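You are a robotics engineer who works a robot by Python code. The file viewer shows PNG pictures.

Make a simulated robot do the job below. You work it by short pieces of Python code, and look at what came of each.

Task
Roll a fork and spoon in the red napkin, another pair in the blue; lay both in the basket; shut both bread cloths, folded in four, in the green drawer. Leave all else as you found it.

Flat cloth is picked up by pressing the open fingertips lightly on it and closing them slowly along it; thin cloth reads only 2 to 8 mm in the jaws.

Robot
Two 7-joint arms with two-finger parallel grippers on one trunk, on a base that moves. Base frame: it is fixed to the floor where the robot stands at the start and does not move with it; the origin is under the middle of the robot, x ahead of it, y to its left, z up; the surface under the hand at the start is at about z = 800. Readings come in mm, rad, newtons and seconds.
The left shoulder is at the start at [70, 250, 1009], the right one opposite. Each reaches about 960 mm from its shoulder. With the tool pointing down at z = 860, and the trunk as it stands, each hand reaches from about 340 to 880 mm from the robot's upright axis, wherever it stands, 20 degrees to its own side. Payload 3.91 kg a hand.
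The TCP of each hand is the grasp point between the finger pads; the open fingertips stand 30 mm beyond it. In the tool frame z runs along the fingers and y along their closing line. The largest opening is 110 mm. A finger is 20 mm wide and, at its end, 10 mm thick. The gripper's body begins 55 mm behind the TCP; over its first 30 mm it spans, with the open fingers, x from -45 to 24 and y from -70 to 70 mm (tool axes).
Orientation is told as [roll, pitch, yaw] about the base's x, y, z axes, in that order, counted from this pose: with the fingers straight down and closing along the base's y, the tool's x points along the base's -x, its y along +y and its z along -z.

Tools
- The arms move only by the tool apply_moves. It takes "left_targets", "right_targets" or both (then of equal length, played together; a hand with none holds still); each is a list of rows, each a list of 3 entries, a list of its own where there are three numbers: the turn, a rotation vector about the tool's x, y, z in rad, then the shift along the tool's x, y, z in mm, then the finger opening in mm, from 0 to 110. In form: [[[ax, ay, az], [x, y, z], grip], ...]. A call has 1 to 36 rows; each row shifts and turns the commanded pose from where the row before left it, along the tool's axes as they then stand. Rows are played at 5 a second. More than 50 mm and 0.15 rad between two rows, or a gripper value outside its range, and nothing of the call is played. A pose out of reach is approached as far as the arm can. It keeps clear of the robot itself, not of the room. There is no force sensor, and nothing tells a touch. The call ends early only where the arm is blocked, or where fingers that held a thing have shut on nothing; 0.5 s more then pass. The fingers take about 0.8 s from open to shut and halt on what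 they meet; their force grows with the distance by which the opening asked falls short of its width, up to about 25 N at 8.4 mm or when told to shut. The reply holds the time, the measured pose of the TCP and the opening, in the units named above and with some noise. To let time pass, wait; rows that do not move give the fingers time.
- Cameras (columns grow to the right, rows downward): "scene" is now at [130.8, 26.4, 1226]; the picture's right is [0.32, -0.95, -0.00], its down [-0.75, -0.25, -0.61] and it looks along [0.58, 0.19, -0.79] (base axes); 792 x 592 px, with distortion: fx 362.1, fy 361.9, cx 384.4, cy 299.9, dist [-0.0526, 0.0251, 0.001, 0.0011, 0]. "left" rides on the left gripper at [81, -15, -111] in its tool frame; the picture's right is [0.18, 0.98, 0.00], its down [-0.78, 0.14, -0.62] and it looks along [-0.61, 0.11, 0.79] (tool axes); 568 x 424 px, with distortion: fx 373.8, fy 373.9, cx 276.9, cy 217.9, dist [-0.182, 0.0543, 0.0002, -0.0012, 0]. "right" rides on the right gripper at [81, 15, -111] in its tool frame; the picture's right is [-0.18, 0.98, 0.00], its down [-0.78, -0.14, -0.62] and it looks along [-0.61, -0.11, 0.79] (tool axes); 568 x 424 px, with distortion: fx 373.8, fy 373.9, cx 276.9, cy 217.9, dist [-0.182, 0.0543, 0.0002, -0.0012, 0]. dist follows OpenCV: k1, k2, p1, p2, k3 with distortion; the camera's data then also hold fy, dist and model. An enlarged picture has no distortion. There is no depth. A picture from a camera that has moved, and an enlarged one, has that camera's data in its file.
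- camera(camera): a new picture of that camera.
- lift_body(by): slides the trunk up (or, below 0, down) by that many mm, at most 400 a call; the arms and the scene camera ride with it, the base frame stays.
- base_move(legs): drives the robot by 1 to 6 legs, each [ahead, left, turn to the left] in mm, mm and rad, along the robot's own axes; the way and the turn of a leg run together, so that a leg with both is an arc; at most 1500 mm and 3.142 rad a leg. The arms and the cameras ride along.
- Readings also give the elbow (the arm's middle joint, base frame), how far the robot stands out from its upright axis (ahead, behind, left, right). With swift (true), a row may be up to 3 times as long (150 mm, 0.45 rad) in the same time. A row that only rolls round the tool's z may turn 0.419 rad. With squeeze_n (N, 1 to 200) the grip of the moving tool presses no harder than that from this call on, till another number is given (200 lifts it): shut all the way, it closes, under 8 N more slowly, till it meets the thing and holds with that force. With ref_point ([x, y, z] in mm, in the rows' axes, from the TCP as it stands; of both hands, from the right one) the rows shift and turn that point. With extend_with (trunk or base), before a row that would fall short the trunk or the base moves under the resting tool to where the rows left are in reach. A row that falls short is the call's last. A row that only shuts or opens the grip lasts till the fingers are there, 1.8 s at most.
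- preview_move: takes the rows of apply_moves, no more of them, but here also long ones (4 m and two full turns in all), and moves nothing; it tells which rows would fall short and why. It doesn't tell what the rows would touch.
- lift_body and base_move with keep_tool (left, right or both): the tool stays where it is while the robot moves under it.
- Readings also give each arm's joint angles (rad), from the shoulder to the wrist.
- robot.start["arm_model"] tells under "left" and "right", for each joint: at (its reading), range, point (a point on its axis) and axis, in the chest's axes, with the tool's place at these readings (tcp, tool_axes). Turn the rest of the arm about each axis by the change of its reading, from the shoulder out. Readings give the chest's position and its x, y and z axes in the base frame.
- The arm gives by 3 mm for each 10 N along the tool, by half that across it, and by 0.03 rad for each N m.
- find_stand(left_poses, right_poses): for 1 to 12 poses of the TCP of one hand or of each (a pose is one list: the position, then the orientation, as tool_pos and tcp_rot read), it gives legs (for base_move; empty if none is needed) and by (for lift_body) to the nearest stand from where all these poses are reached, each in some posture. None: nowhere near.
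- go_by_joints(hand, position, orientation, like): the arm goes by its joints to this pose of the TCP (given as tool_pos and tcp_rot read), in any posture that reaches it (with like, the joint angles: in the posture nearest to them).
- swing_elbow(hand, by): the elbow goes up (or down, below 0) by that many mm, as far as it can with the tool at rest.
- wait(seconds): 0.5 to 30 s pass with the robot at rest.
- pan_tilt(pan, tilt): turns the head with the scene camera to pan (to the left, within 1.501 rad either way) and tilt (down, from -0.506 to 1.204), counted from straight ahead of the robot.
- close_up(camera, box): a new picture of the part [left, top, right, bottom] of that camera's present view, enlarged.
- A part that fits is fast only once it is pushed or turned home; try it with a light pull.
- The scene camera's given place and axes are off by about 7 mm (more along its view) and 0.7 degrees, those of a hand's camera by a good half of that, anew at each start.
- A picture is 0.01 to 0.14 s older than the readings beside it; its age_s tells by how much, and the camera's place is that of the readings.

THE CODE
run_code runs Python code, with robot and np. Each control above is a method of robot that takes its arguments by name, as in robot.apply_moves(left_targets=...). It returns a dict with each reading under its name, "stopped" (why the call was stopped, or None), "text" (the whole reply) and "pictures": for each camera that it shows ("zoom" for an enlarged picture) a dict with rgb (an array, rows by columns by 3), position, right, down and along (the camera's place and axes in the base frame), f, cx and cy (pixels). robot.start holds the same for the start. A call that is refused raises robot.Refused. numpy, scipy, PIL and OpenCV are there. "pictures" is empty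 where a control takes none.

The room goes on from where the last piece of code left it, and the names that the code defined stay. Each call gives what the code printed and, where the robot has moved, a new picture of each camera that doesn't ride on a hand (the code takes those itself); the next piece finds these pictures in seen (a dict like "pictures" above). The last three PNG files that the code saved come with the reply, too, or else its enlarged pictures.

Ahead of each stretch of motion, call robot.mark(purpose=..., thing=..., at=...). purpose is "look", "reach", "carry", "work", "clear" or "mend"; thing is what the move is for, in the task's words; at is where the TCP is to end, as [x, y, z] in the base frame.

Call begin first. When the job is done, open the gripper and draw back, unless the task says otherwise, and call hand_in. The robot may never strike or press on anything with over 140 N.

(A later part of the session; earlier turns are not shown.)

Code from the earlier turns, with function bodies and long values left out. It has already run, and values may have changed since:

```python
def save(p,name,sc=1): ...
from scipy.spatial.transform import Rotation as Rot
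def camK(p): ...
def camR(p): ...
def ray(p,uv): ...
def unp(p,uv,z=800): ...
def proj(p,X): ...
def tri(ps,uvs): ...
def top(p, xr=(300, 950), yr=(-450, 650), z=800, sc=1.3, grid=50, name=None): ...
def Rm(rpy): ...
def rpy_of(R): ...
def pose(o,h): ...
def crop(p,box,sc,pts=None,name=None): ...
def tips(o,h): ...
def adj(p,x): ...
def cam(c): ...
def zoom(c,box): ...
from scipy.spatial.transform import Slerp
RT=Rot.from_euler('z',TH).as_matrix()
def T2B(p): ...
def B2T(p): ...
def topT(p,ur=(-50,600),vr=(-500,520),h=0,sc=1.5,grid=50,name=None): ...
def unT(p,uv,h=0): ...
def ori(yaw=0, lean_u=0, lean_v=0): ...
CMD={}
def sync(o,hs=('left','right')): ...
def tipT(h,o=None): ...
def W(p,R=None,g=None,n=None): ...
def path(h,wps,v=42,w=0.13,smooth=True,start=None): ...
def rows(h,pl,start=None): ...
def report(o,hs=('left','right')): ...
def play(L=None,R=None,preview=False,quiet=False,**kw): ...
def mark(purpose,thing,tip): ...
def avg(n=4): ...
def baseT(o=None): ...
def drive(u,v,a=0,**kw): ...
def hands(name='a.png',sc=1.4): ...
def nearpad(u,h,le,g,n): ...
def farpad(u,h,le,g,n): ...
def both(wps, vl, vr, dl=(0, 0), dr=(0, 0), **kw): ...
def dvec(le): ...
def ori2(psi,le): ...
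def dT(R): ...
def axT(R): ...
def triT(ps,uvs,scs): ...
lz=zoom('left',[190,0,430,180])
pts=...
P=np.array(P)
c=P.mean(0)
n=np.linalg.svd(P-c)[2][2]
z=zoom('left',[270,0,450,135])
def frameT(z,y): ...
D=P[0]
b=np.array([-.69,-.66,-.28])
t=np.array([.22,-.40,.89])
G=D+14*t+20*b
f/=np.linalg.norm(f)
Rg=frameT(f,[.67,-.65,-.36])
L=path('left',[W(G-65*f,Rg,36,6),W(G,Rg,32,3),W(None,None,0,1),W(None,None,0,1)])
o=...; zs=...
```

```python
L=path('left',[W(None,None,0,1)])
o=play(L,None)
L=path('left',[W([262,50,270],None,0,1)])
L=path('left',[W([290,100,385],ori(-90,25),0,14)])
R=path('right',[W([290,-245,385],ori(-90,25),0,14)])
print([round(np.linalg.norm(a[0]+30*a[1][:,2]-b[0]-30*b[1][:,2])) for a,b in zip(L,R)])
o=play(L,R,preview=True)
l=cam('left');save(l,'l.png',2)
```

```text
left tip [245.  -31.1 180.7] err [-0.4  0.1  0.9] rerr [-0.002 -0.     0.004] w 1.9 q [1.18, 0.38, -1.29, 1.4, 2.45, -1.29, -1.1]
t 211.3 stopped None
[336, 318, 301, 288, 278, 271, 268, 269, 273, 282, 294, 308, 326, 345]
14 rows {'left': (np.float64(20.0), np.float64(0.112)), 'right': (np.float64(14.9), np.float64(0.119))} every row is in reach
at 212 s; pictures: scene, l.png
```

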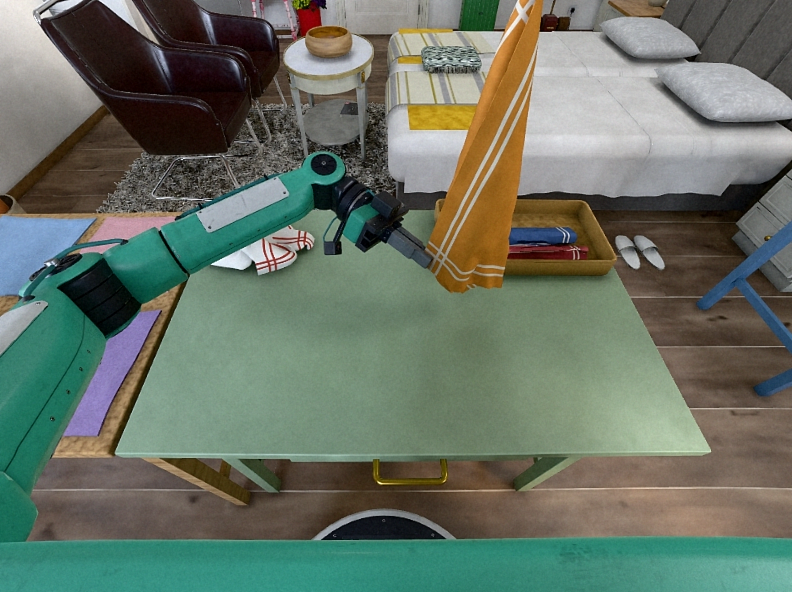

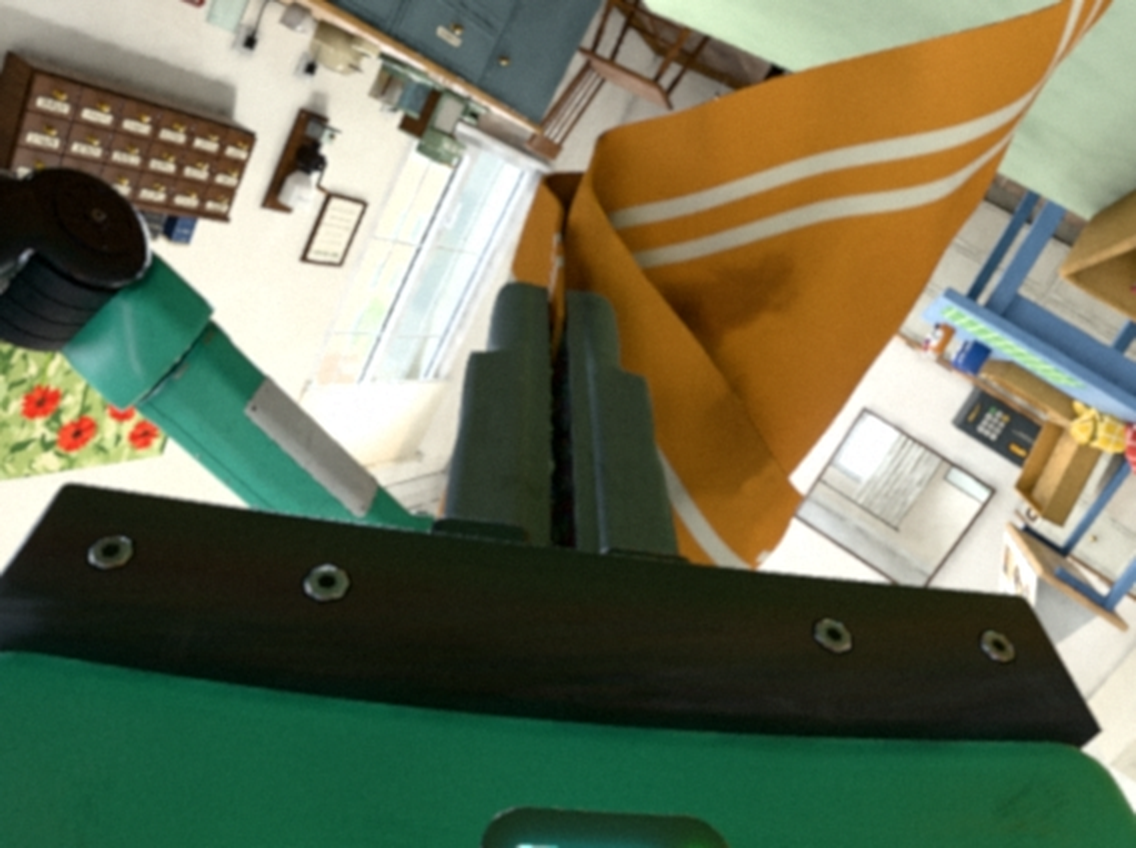

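```python
def midR(h,R1,a=.5):
    return Slerp([0,1],Rot.from_matrix(np.array([CMD[h][1],R1])))(a).as_matrix()
Rf=ori(-90,25)
L=path('left',[W([270,45,330],midR('left',Rf),0,7),W([290,100,385],Rf,0,7)])
R=path('right',[W([285,-165,495],midR('right',Rf),0,7),W([290,-245,385],Rf,0,7)])
print([round(np.linalg.norm(a[0]+30*a[1][:,2]-b[0]-30*b[1][:,2])) for a,b in zip(L,R)])
mark('work','orange bread cloth',[290,100,385])
o=play(L,R)
l,r=hands('h.png')
s=cam('scene'); save(s,'s.png',1.5)
```

```text
[333, 312, 293, 279, 270, 266, 267, 272, 278, 287, 298, 312, 327, 345]
left tip [288.9  99.6 386.7] err [-1.1 -0.4  1.7] rerr [ 0.002 -0.001  0.004] w 1.9 q [2.13, 0.46, -1.64, 1.83, 1.66, -1.52, -0.2]
right tip [ 291.5 -243.9  386.7] err [1.5 1.1 1.7] rerr [-0.004 -0.004  0.002] w 1.9 q [2.43, 0.97, -2.02, 1.96, -1.4, 1.39, -0.65]
t 215.7 stopped None
at 216 s; pictures: scene, h.png, s.png
```

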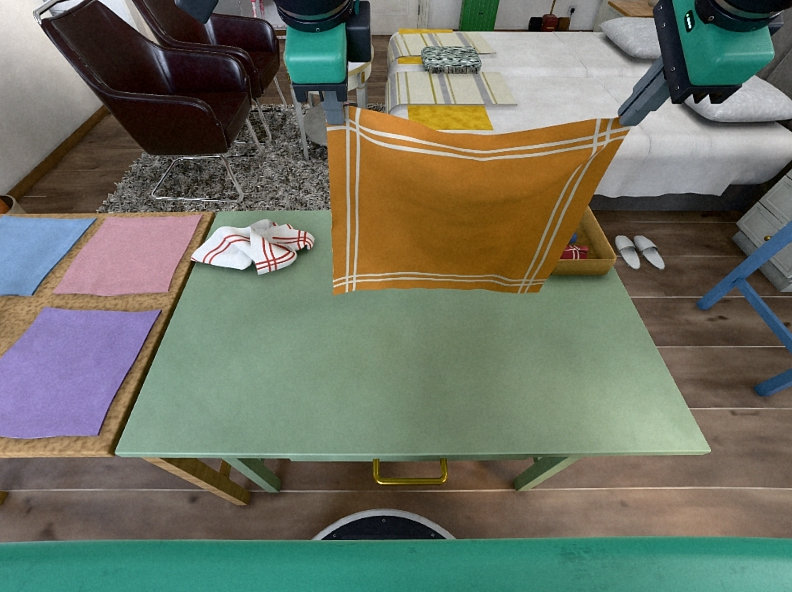

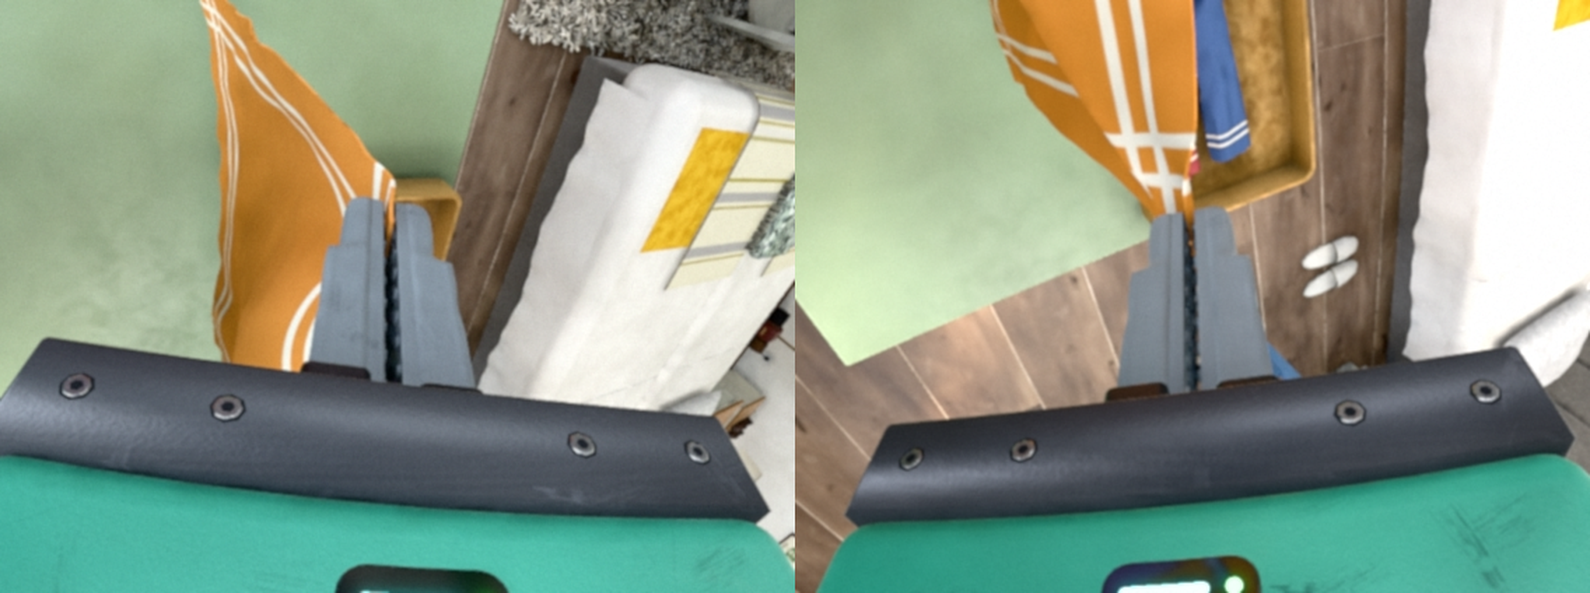

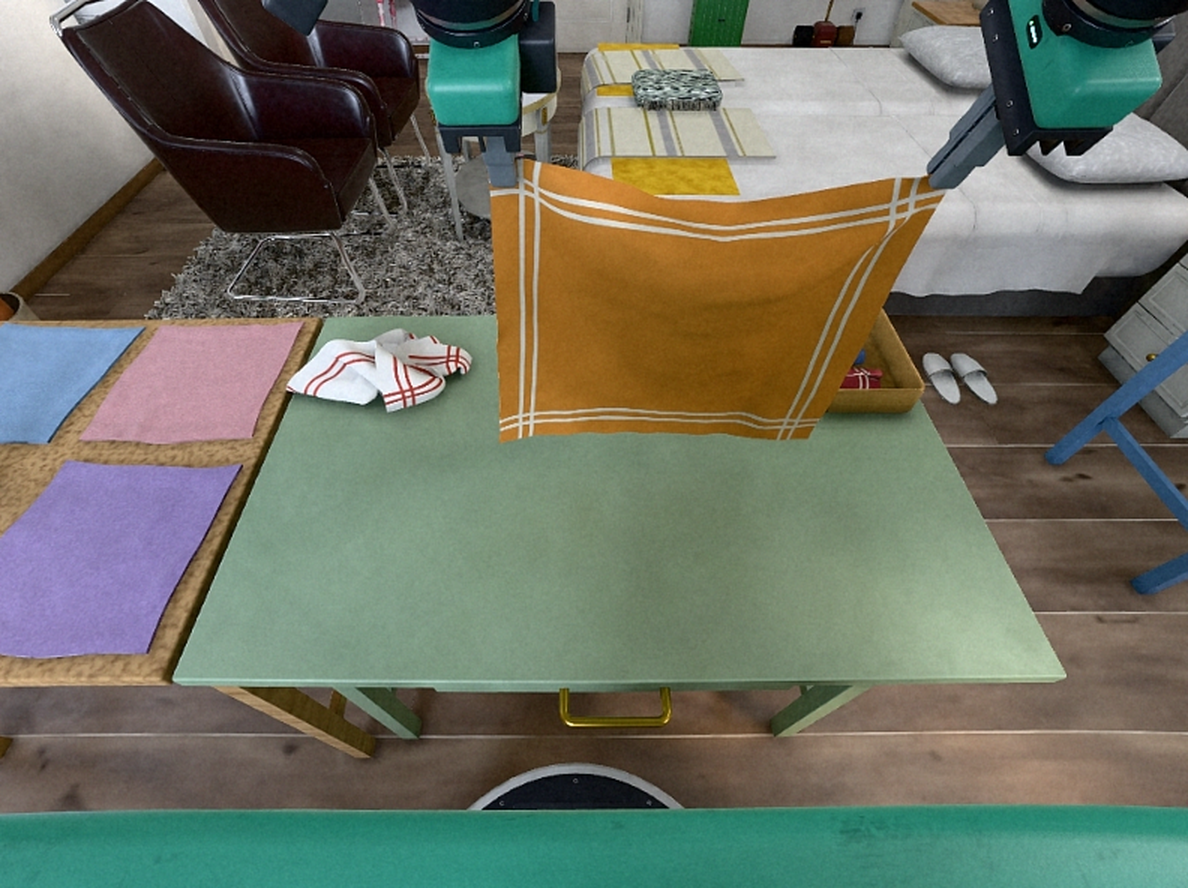

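```python
s=cam('scene');zs=zoom('scene',[310,85,650,340]);save(zs,'zs.png',1.5)
l=cam('left');save(l,'l.png',2)
def onU(p,uv,u0):
    a=unT(p,uv,0);c=B2T(p['position']);k=(u0-c[0])/(a[0]-c[0]);return (c+k*(a-c)).round(1)
print(B2T(s['position']))
```

```text
[-150.64797243   43.33218454  586.55784282]
at 216 s; pictures: zs.png, l.png
```

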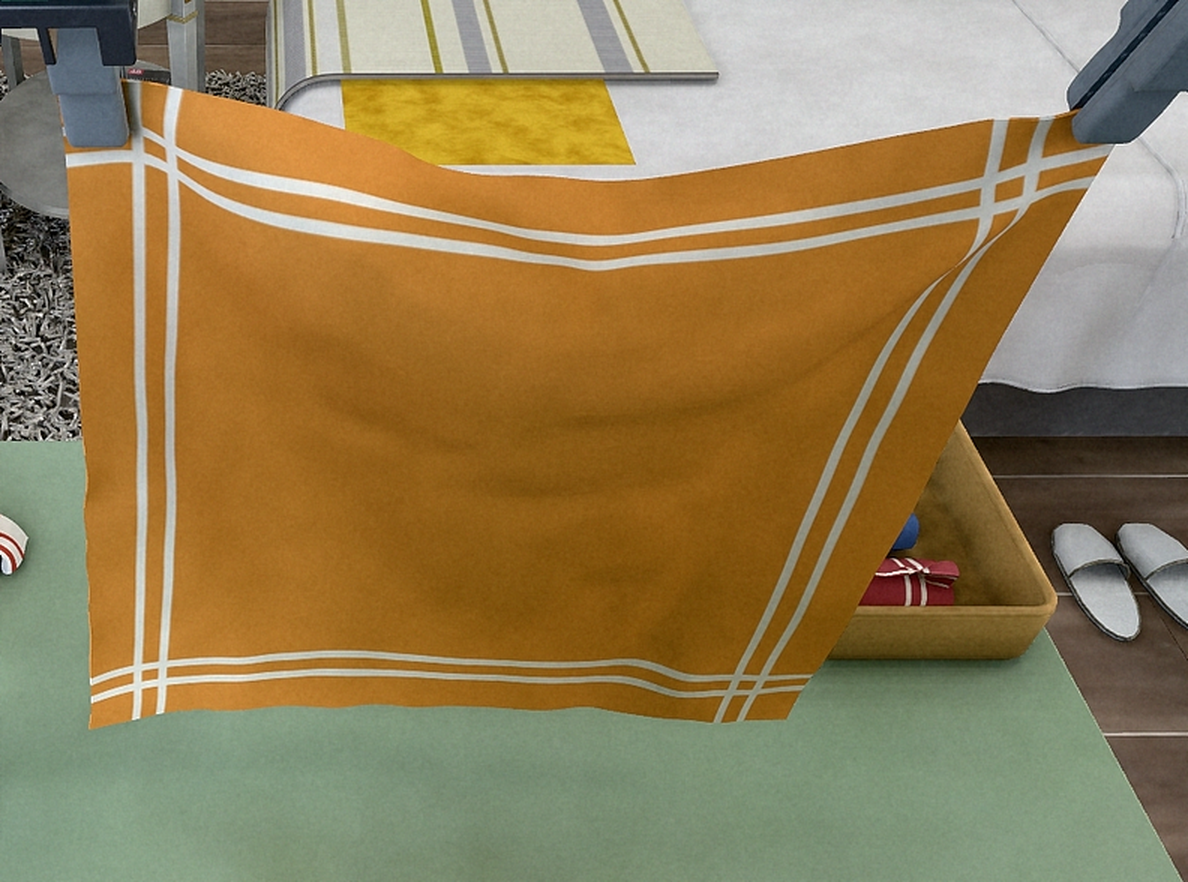

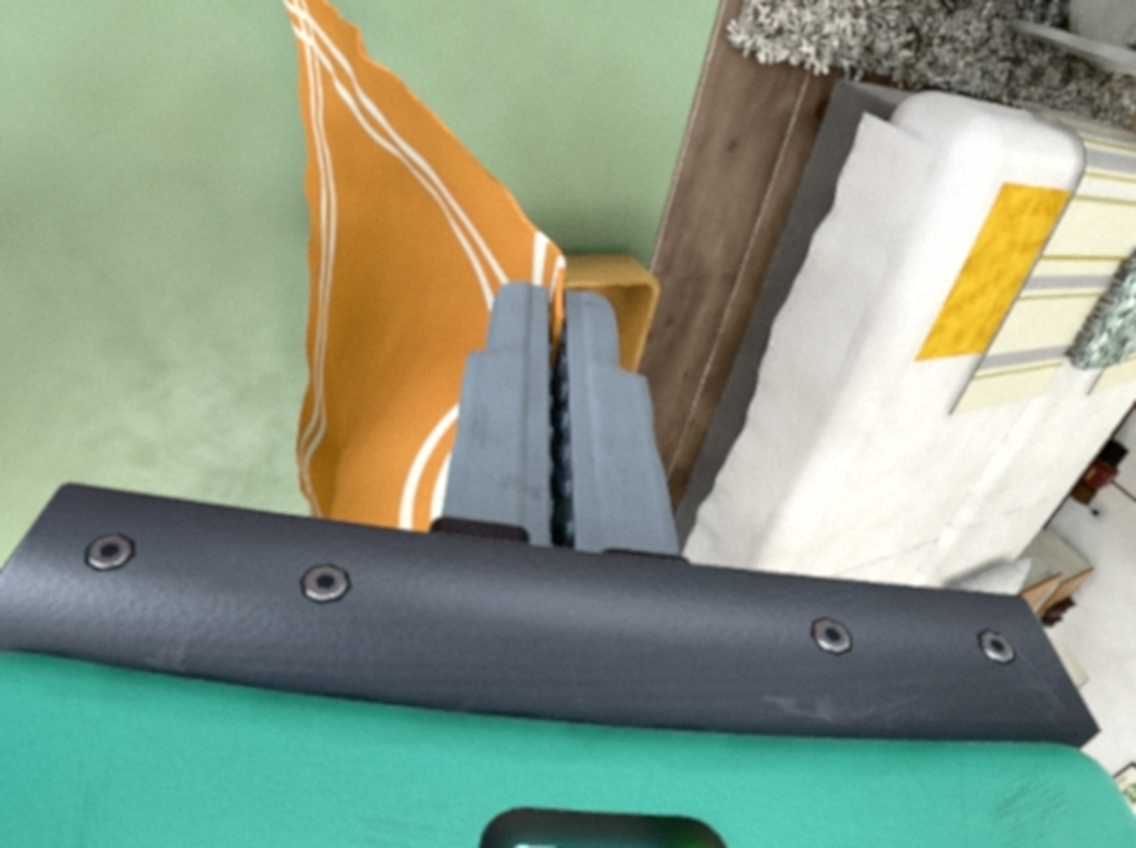

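```python
for uv in [(90,728),(788,719),(440,707),(65,160),(1115,147),(610,181),(95,146),(1110,143)]:
    print(uv,onU(zs,np.array(uv)/1.5,290))
```

```text
(90, 728) [290.  144.4  42.3]
(788, 719) [ 290.  -253.6   51.2]
(440, 707) [290.  -54.6  61.4]
(65, 160) [290.  116.6 370.3]
(1115, 147) [ 290.  -261.9  375.1]
(610, 181) [290.  -83.1 362.6]
(95, 146) [290.  105.1 375.4]
(1110, 143) [ 290.  -259.3  376.6]
at 216 s; pictures: none, as the robot has not moved
```

```python
wp=[(310,345,22,0,3),(258,318,18,0,3),(170,235,10,0,5),(80,138,0,0,6)]
L,R=both(wp,107,-251)
o=play(L,R,preview=True)
if 'every row' in o['text']:
    mark('work','orange bread cloth',[80,107,138])
    o=play(L,R)
    s=cam('scene'); save(s,'s.png',1.5)
    l,r=hands('h.png')
```

```text
17 rows {'left': (np.float64(24.6), np.float64(0.029)), 'right': (np.float64(24.6), np.float64(0.029))} every row is in reach
left tip [ 78.4 106.  139.2] err [-1.6 -1.   1.2] rerr [ 0.002  0.002 -0.002] w 1.9 q [1.8, 0.46, -1.82, 2.32, 1.63, -1.32, 0.25]
right tip [  80.9 -250.5  138.9] err [0.9 0.5 0.9] rerr [-0.002 -0.     0.002] w 1.9 q [2.08, 1.26, -2.16, 2.47, -1.56, 1.39, -0.41]
t 219.9 stopped None
at 221 s; pictures: scene, s.png, h.png
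```

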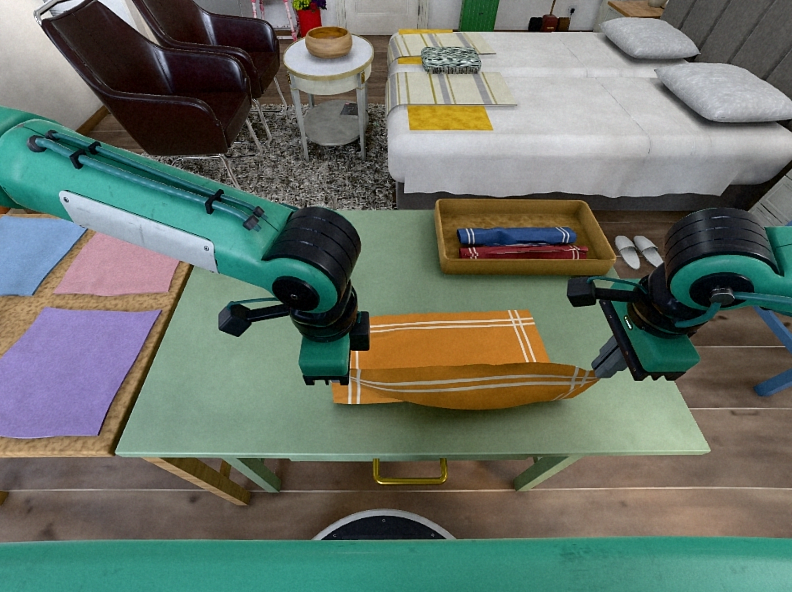

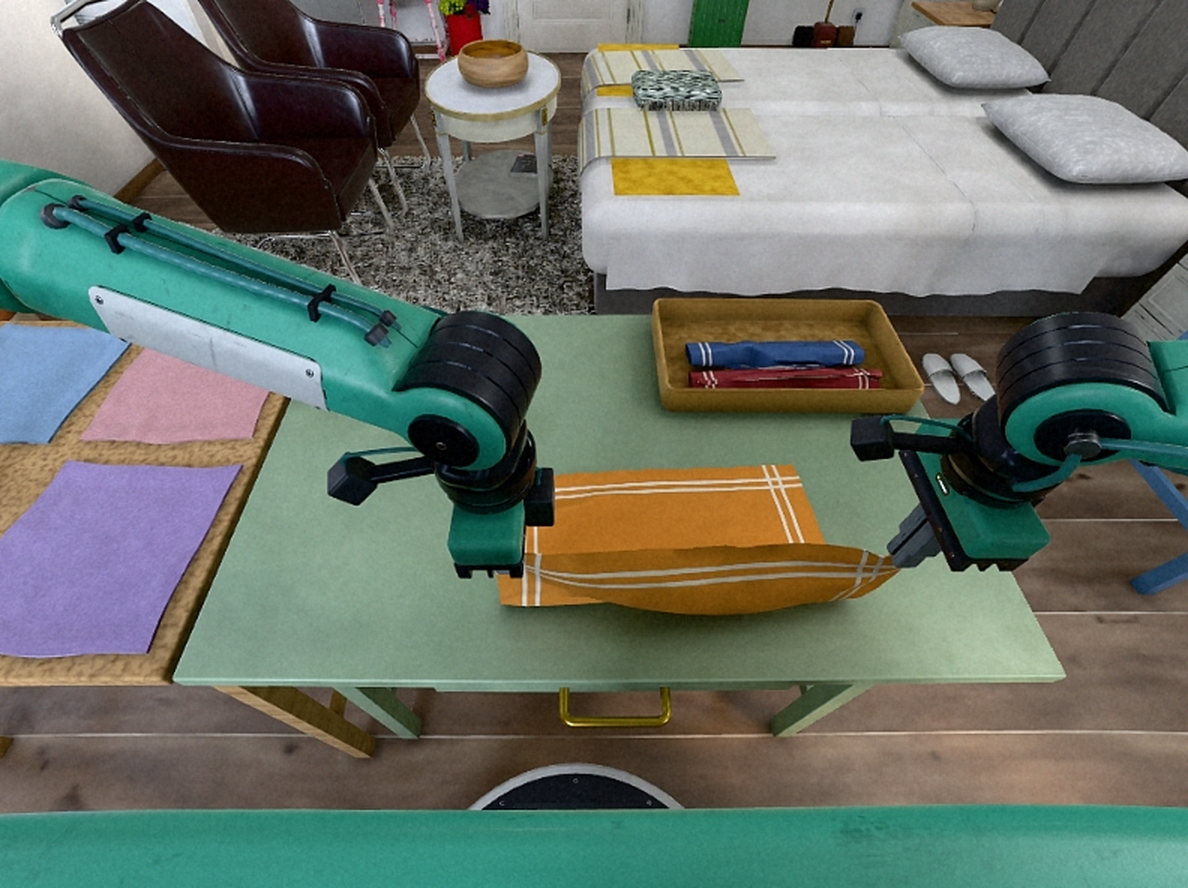

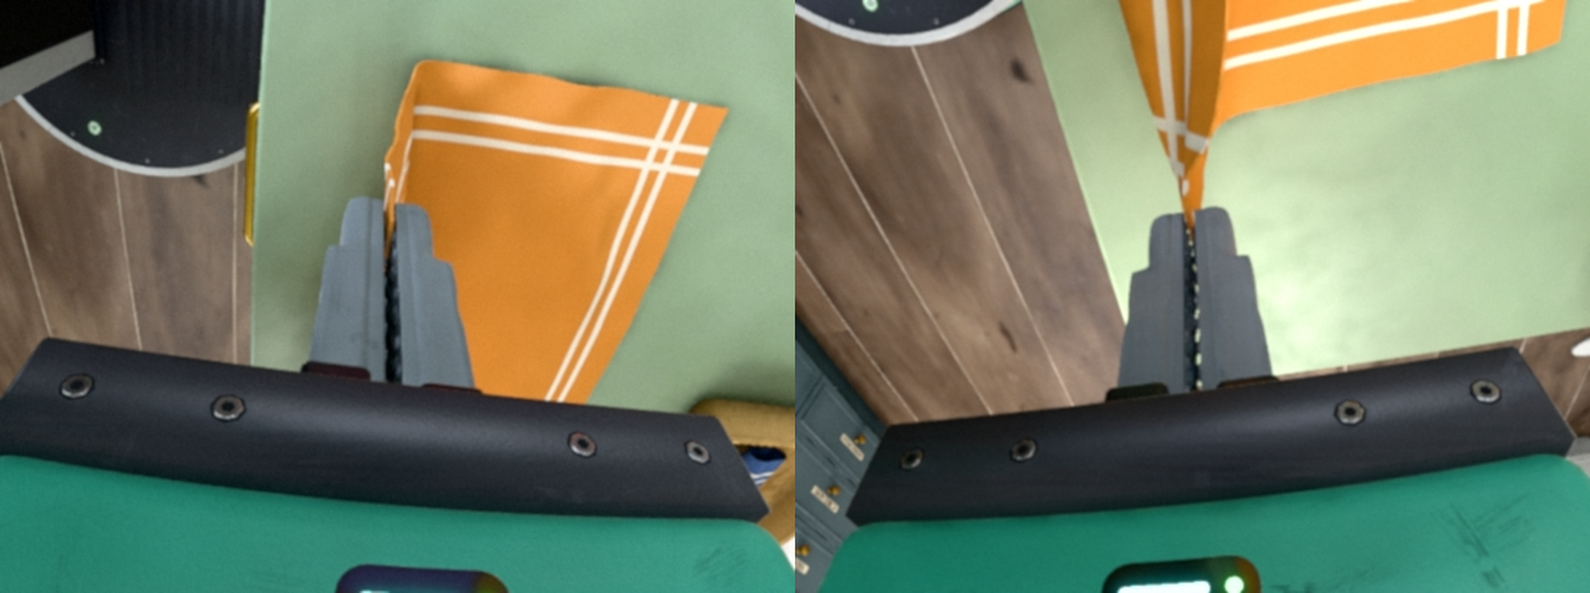

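```python
for uv in [(728,108),(430,61),(590,400),(600,88)]: print('L',uv,unT(l,(np.array(uv)+.5)/1.4-.5,1).round(1))
for uv in [(1559,44),(1230,116),(1400,77)]: print('R',uv,unT(r,(np.array([uv[0]-568*1.4,uv[1]])+.5)/1.4-.5,1).round(1))
for uv in [(793,465),(560,475),(650,469),(500,604)]: print('S',uv,unT(s,(np.array(uv)+.5)/1.5-.5,1).round(1))
zs=zoom('scene',[320,280,620,430]);save(zs,'zs.png',1.5)
```

```text
L (728, 108) [267.9 143.7   1. ]
L (430, 61) [ 98.1 129.8   1. ]
L (590, 400) [282.8 -94.7   1. ]
L (600, 88) [189.6 135.5   1. ]
R (1559, 44) [ 283.6 -243.2    1. ]
R (1230, 116) [ 101.8 -259.4    1. ]
R (1400, 77) [ 194.4 -251.4    1. ]
S (793, 465) [ 285.8 -247.8    1. ]
S (560, 475) [268.8  67.    1. ]
S (650, 469) [278.8 -53.2   1. ]
S (500, 604) [ 89.7 131.    1. ]
at 221 s; pictures: zs.png
```

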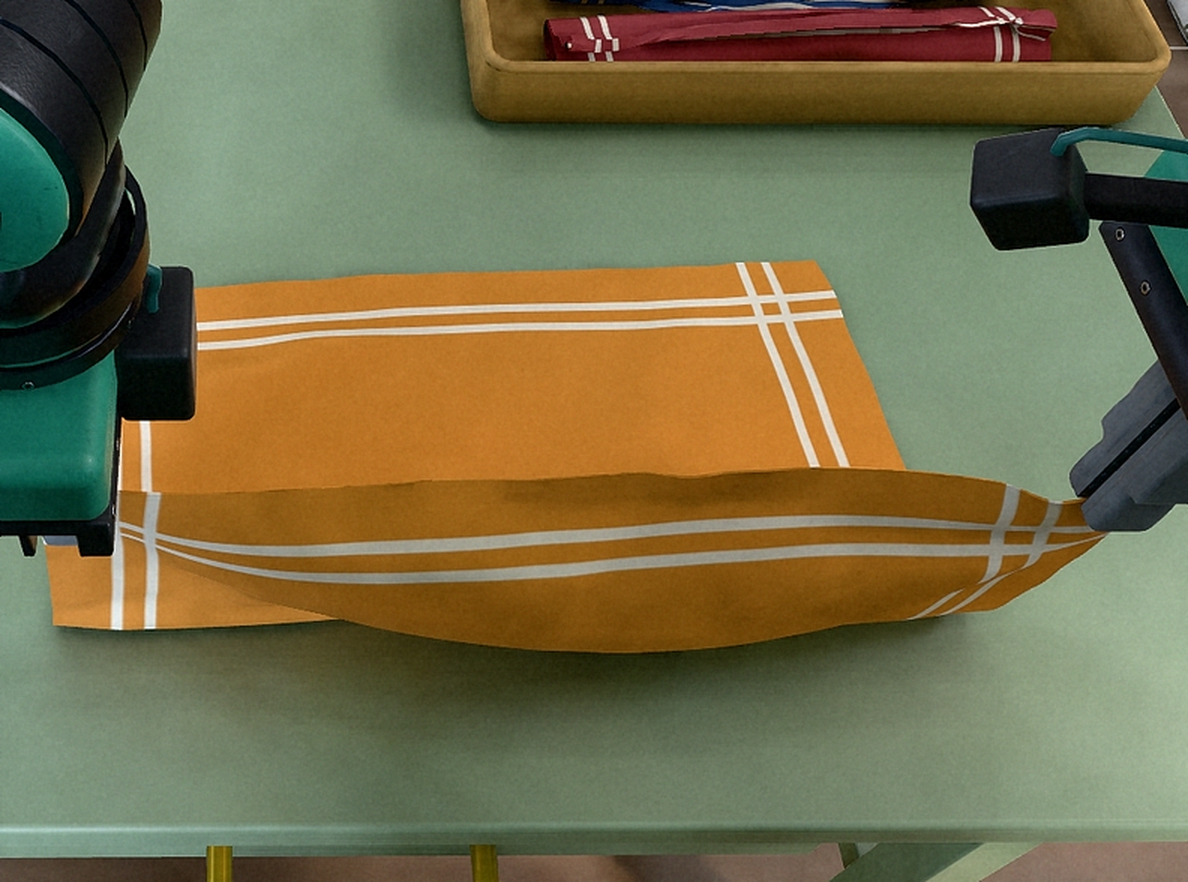

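```python
L=path('left',[W([135,114,132],ori(-90,-10),0,3),W([195,121,100],ori(-90,-25),0,3),W([235,126,50],ori(-90,-38),0,3),W([249,128,11],ori(-90,-45),0,3)])
R=path('right',[W([140,-244,132],ori(-90,-5),0,3),W([202,-237,100],ori(-90,-12),0,3),W([243,-232,48],ori(-90,-17),0,3),W([258,-231,7],ori(-90,-20),0,3)])
o=play(L,R,preview=True)
if 'every row' in o['text']:
    mark('work','orange bread cloth',[249,128,11])
    o=play(L,R)
    l,r=hands('h.png')
    zs=zoom('scene',[300,260,600,430]);save(zs,'zs.png',1.5)
```

```text
12 rows {'left': (np.float64(26.8), np.float64(0.087)), 'right': (np.float64(25.9), np.float64(0.041))} every row is in reach
left tip [247.6 128.2  12.1] err [-1.4  0.2  1.1] rerr [ 0.005 -0.003  0.002] w 1.9 q [1.41, 0.28, -1.85, 1.17, 2.15, -1.72, -0.72]
right tip [ 259.3 -230.1    9.7] err [1.3 0.9 2.7] rerr [ 0.    -0.     0.002] w 1.9 q [1.69, 0.74, -2.14, 1.61, -1.24, 1.32, -0.84]
t 223.4 stopped None
at 223 s; pictures: scene, h.png, zs.png
```

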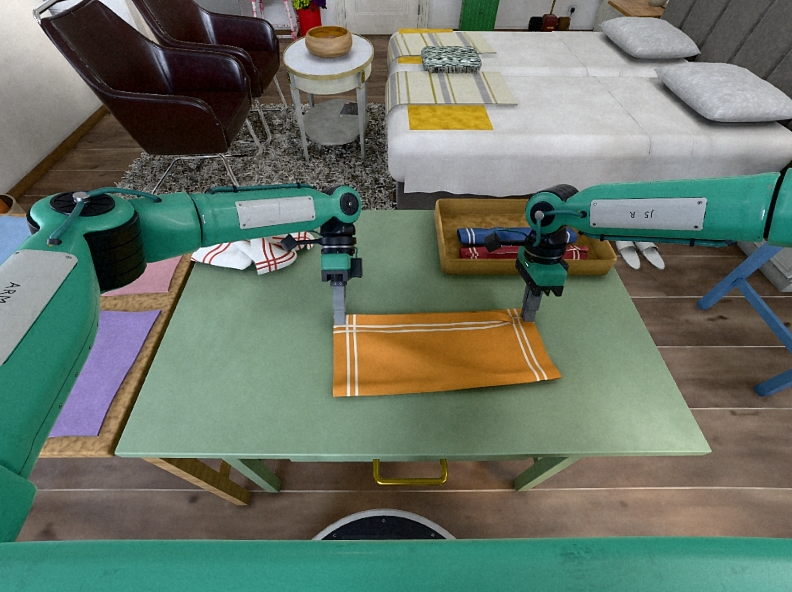

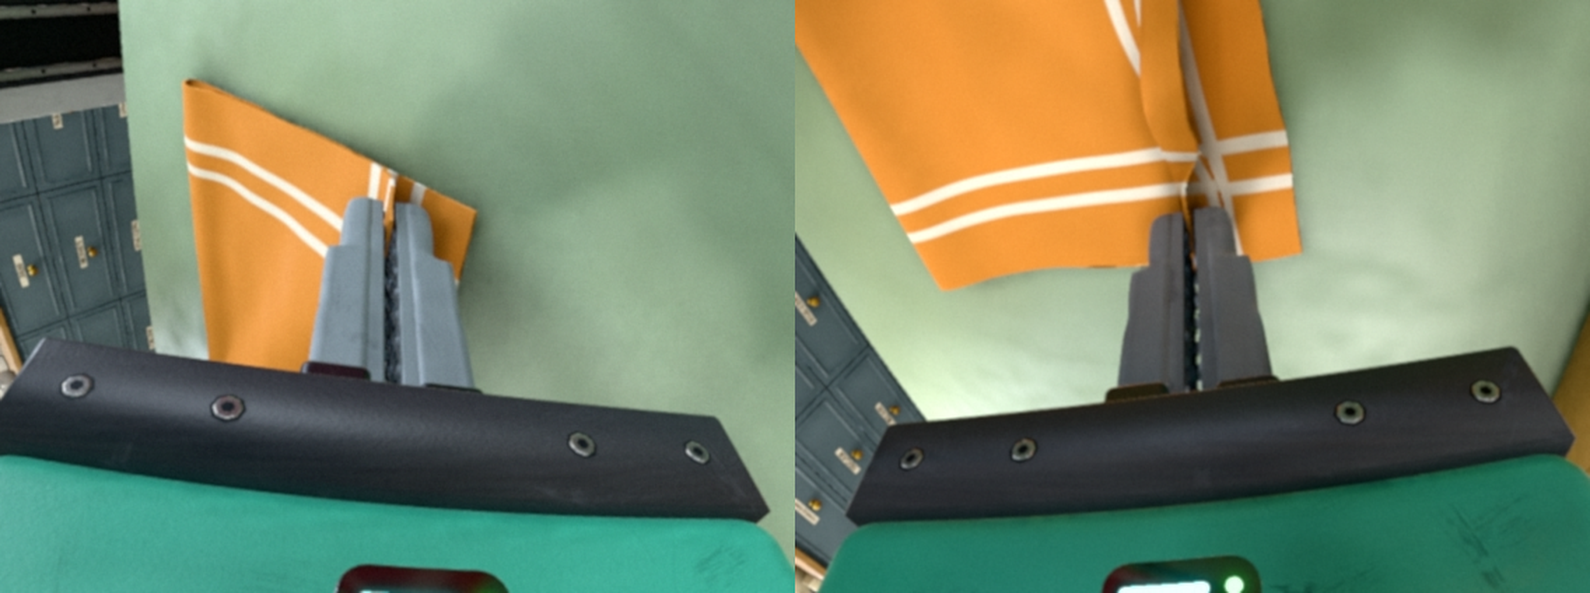

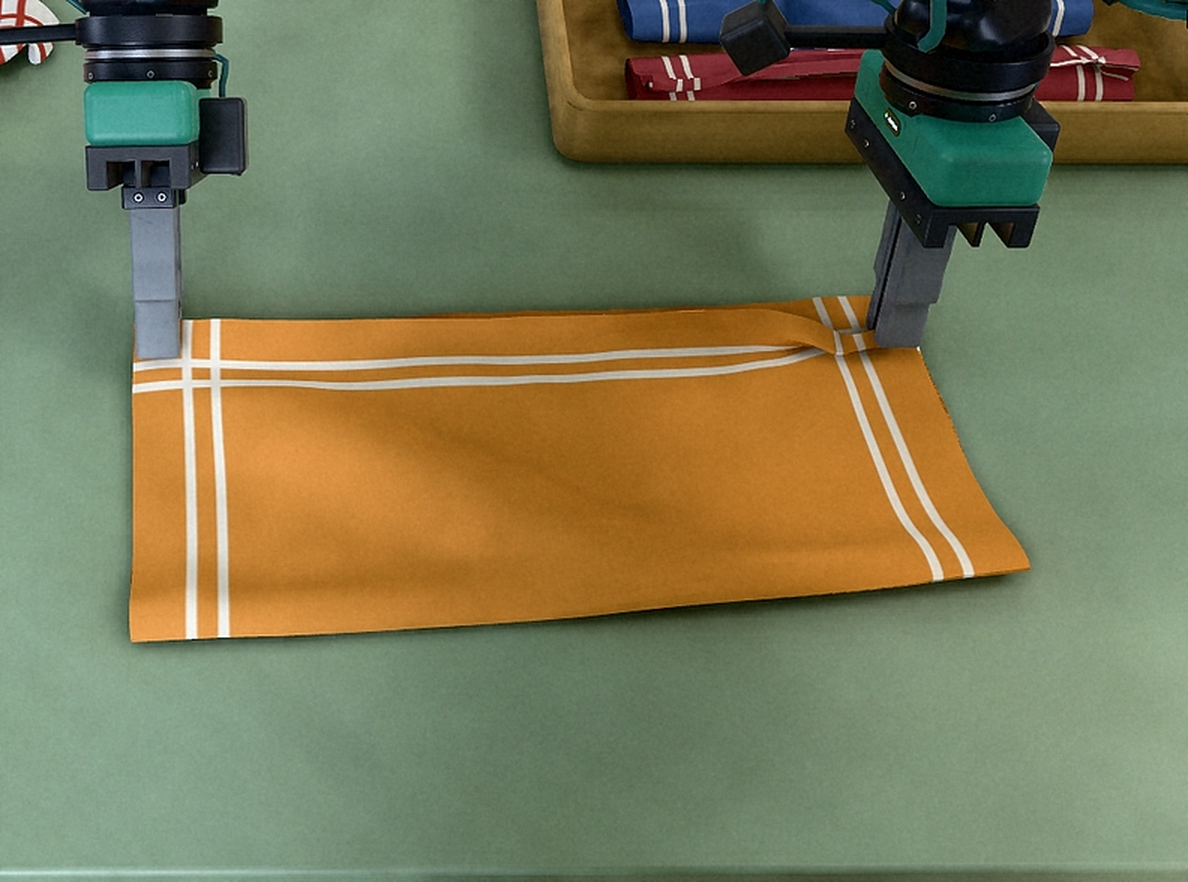

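```python
L=path('left',[W([244,128,16],None,16,2),W(None,None,16,1),W([262,128,28],None,16,2),W([290,132,60],None,22,2)],smooth=False)
R=path('right',[W([270,-231,10],None,28,3),W([274,-231,16],None,30,1),W([278,-230,55],None,30,3)],smooth=False)
mark('clear','orange bread cloth',[290,132,60])
o=play(L,R)
zs=zoom('scene',[300,260,600,430]);save(zs,'zs.png',1.5)
l,r=hands('h.png')
```

```text
left tip [289.  131.7  61.2] err [-1.  -0.3  1.2] rerr [ 0.002 -0.     0.004] w 21.8 q [1.46, 0.24, -1.81, 1.03, 2.17, -1.85, -0.76]
right tip [ 279.8 -229.9   55.9] err [1.8 0.1 0.9] rerr [-0.003 -0.003  0.002] w 31.0 q [1.76, 0.73, -2.12, 1.58, -1.18, 1.4, -0.86]
t 225.2 stopped None
at 225 s; pictures: scene, zs.png, h.png
```

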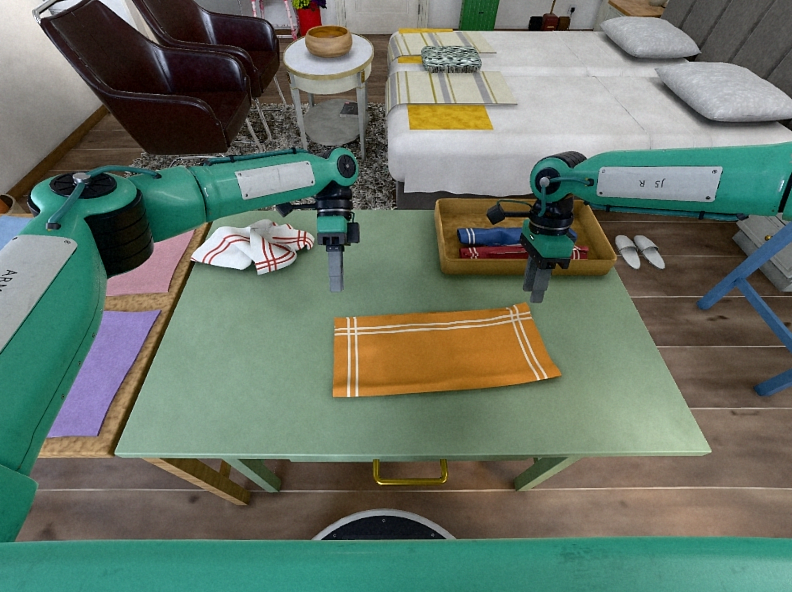

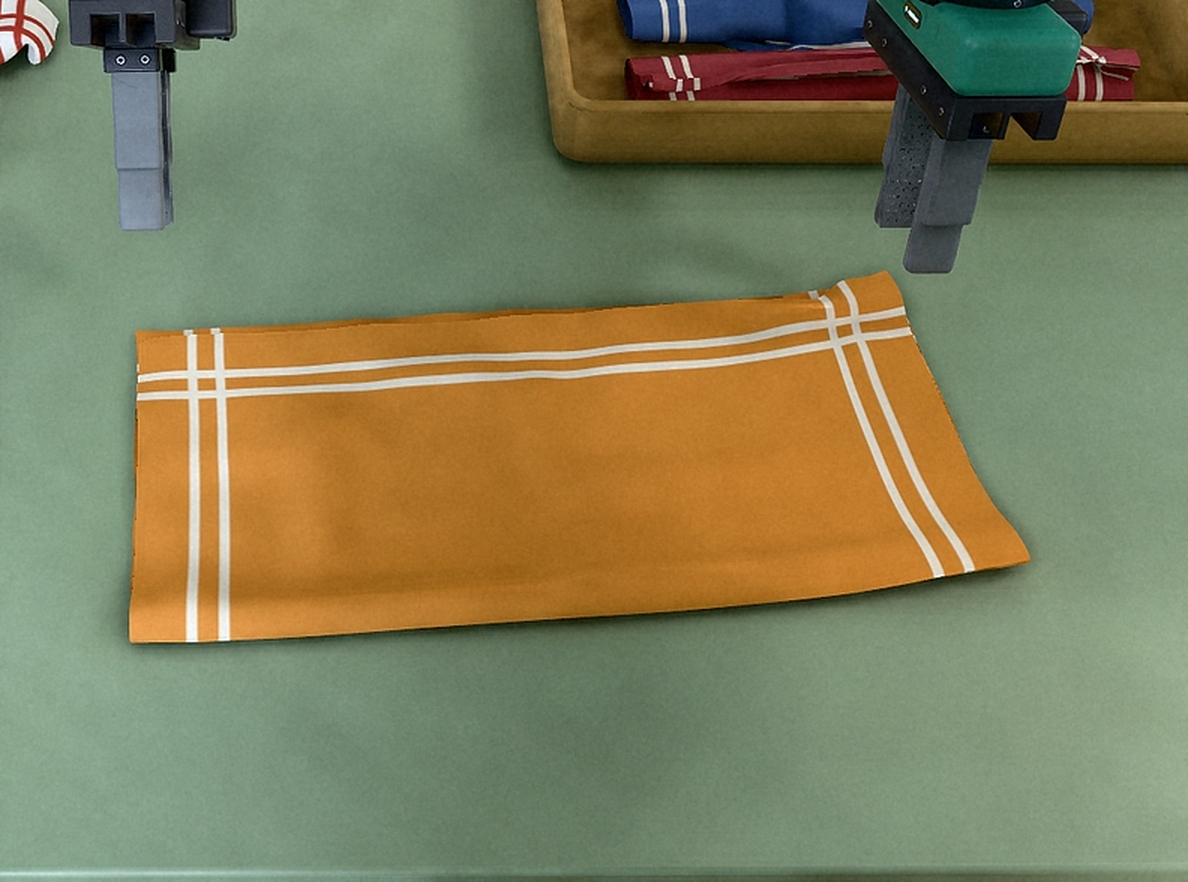

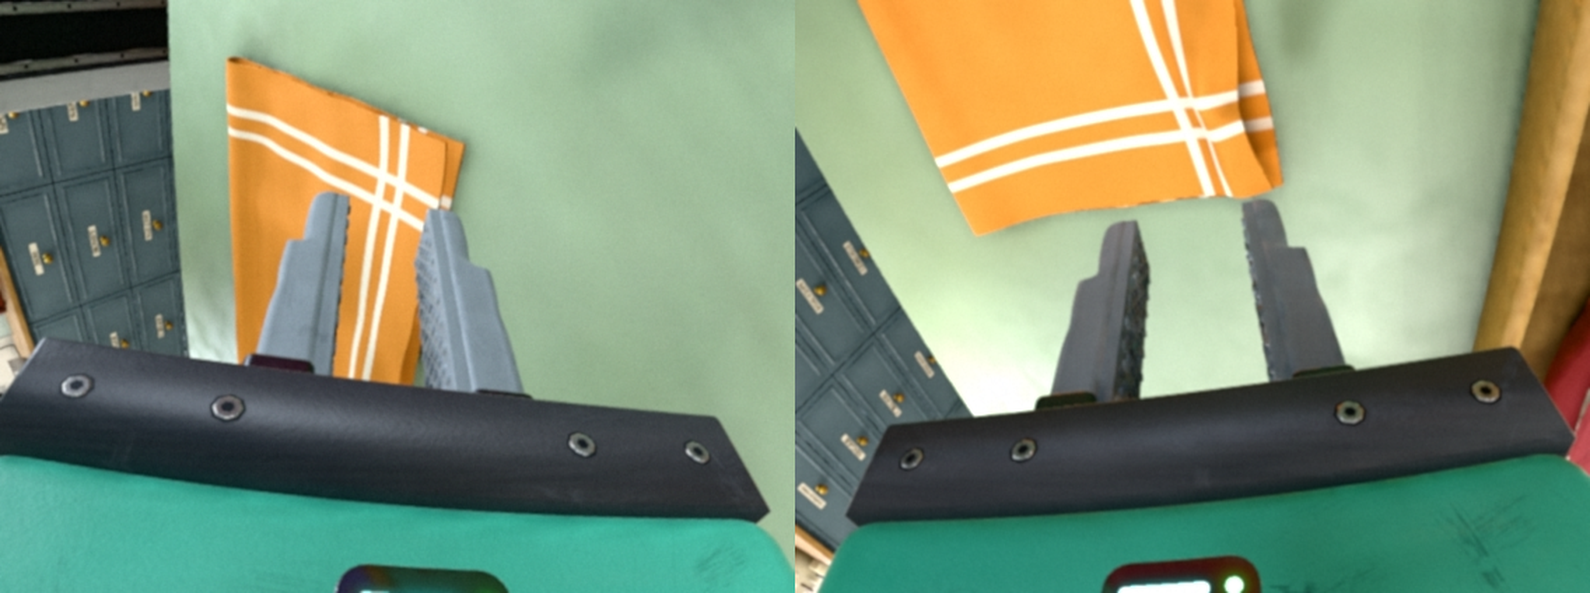

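```python
f14=lambda uv:(np.array(uv,float)+.5)/1.4-.5
rr=lambda uv:(uv[0]-568*1.4,uv[1])
print('crease L',triT([l,zs],[(230,60),(130,641)],[1.4,1.5]))
print('top L',triT([l,zs],[(445,140),(137,337)],[1.4,1.5]))
print('low L',unT(l,f14((464,143)),1),'mid',unT(l,f14((340,97)),1))
print('crease R',triT([r,zs],[rr((978,234)),(1029,560)],[1.4,1.5]))
print('top R',triT([r,zs],[rr((1275,190)),(888,271)],[1.4,1.5]))
print('low R',unT(r,f14(rr((1284,185))),1),'mid',unT(r,f14(rr((1110,209))),1))
zw=zoom('scene',[182,195,322,300])
print('white N',unT(zw,np.array([652,671])/1.5,3))
```

```text
crease L (array([101.5, 131.3,   1. ]), array([1.3, 1.3]))
top L (array([261.9, 142.8,   2.5]), array([0.7, 0.7]))
low L [269.97041573 143.93889506   1.        ] mid [198.25563961 138.04767045   1.        ]
crease R (array([ 135.9, -263.4,    8.5]), array([2.5, 2.5]))
top R (array([ 295.9, -238. ,   12.3]), array([2.5, 2.5]))
low R [ 297.02246155 -238.80866166    1.        ] mid [ 216.72209663 -250.35929287    1.        ]
white N [379.48391083 321.64979048   3.        ]
at 225 s; pictures: 419_zoom.png
```

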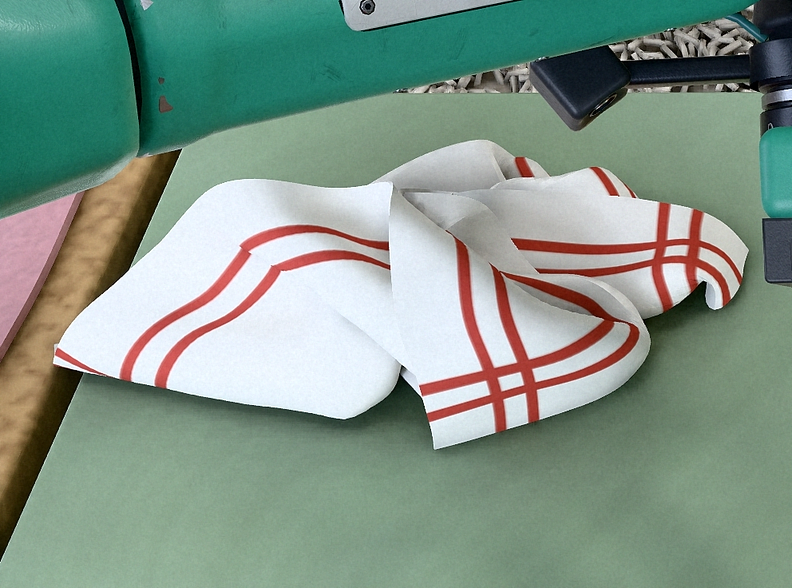

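```python
def oz(a,R): return Rot.from_euler('z',a,degrees=True).as_matrix()@R
L=path('left',[W([320,210,105],midR('left',ori(-90)),26,4),W([380,318,95],ori(-90),32,6)])
R=path('right',[W([235,-70,85],midR('right',ori(4.4)),30,6),W([186,124,40],ori(4.4),30,7)])
o=play(L,R,preview=True)
if 'every row' in o['text']:
    mark('reach','orange bread cloth',[186,124,40])
    o=play(L,R)
    l,r=hands('h.png')
```

```text
13 rows {'left': (np.float64(27.4), np.float64(0.098)), 'right': (np.float64(30.9), np.float64(0.14))} every row is in reach
left tip [378.5 319.5  95.8] err [-1.5  1.5  0.8] rerr [-0.     0.004  0.001] w 31.0 q [1.67, 0.73, -1.85, 1.51, 1.66, -1.36, -0.81]
right tip [187.  124.5  40. ] err [1.  0.5 0. ] rerr [-0.004 -0.003  0.   ] w 31.0 q [1.66, 0.1, -1.94, 1.76, -1.56, 1.2, -1.57]
t 228.8 stopped None
at 229 s; pictures: scene, h.png
```

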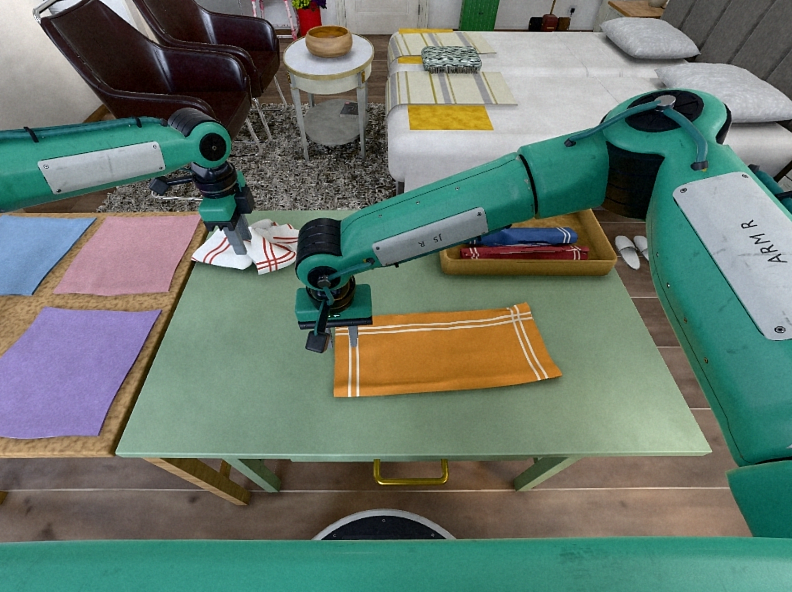

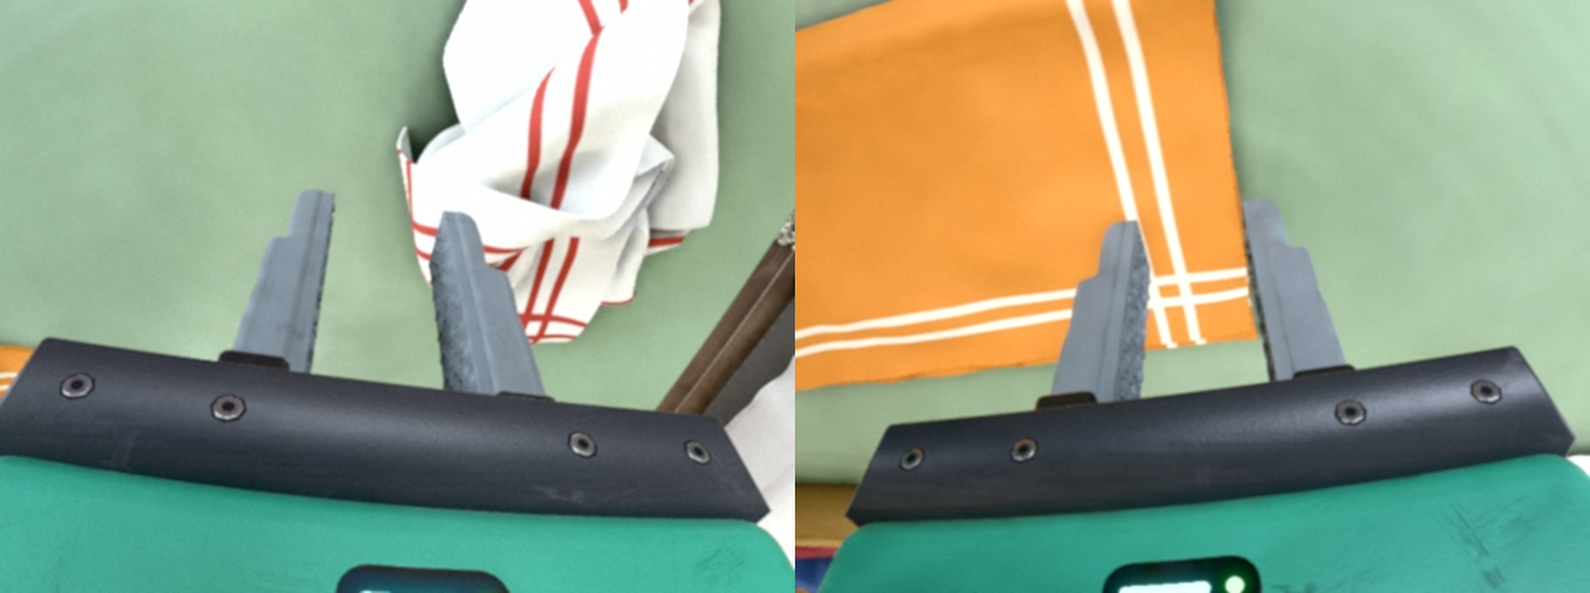

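```python
for uv in [(1214,2),(1226,100),(1238,190),(1255,338)]: print(uv,unT(r,f14(rr(uv)),1.5).round(1))
lw=zoom('left',[260,0,560,270]);save(lw,'lw.png',2)
```

```text
(1214, 2) [124.8 137.2   1.5]
(1226, 100) [156.5 138.7   1.5]
(1238, 190) [190.6 141.    1.5]
(1255, 338) [264.9 145.6   1.5]
at 229 s; pictures: lw.png
```

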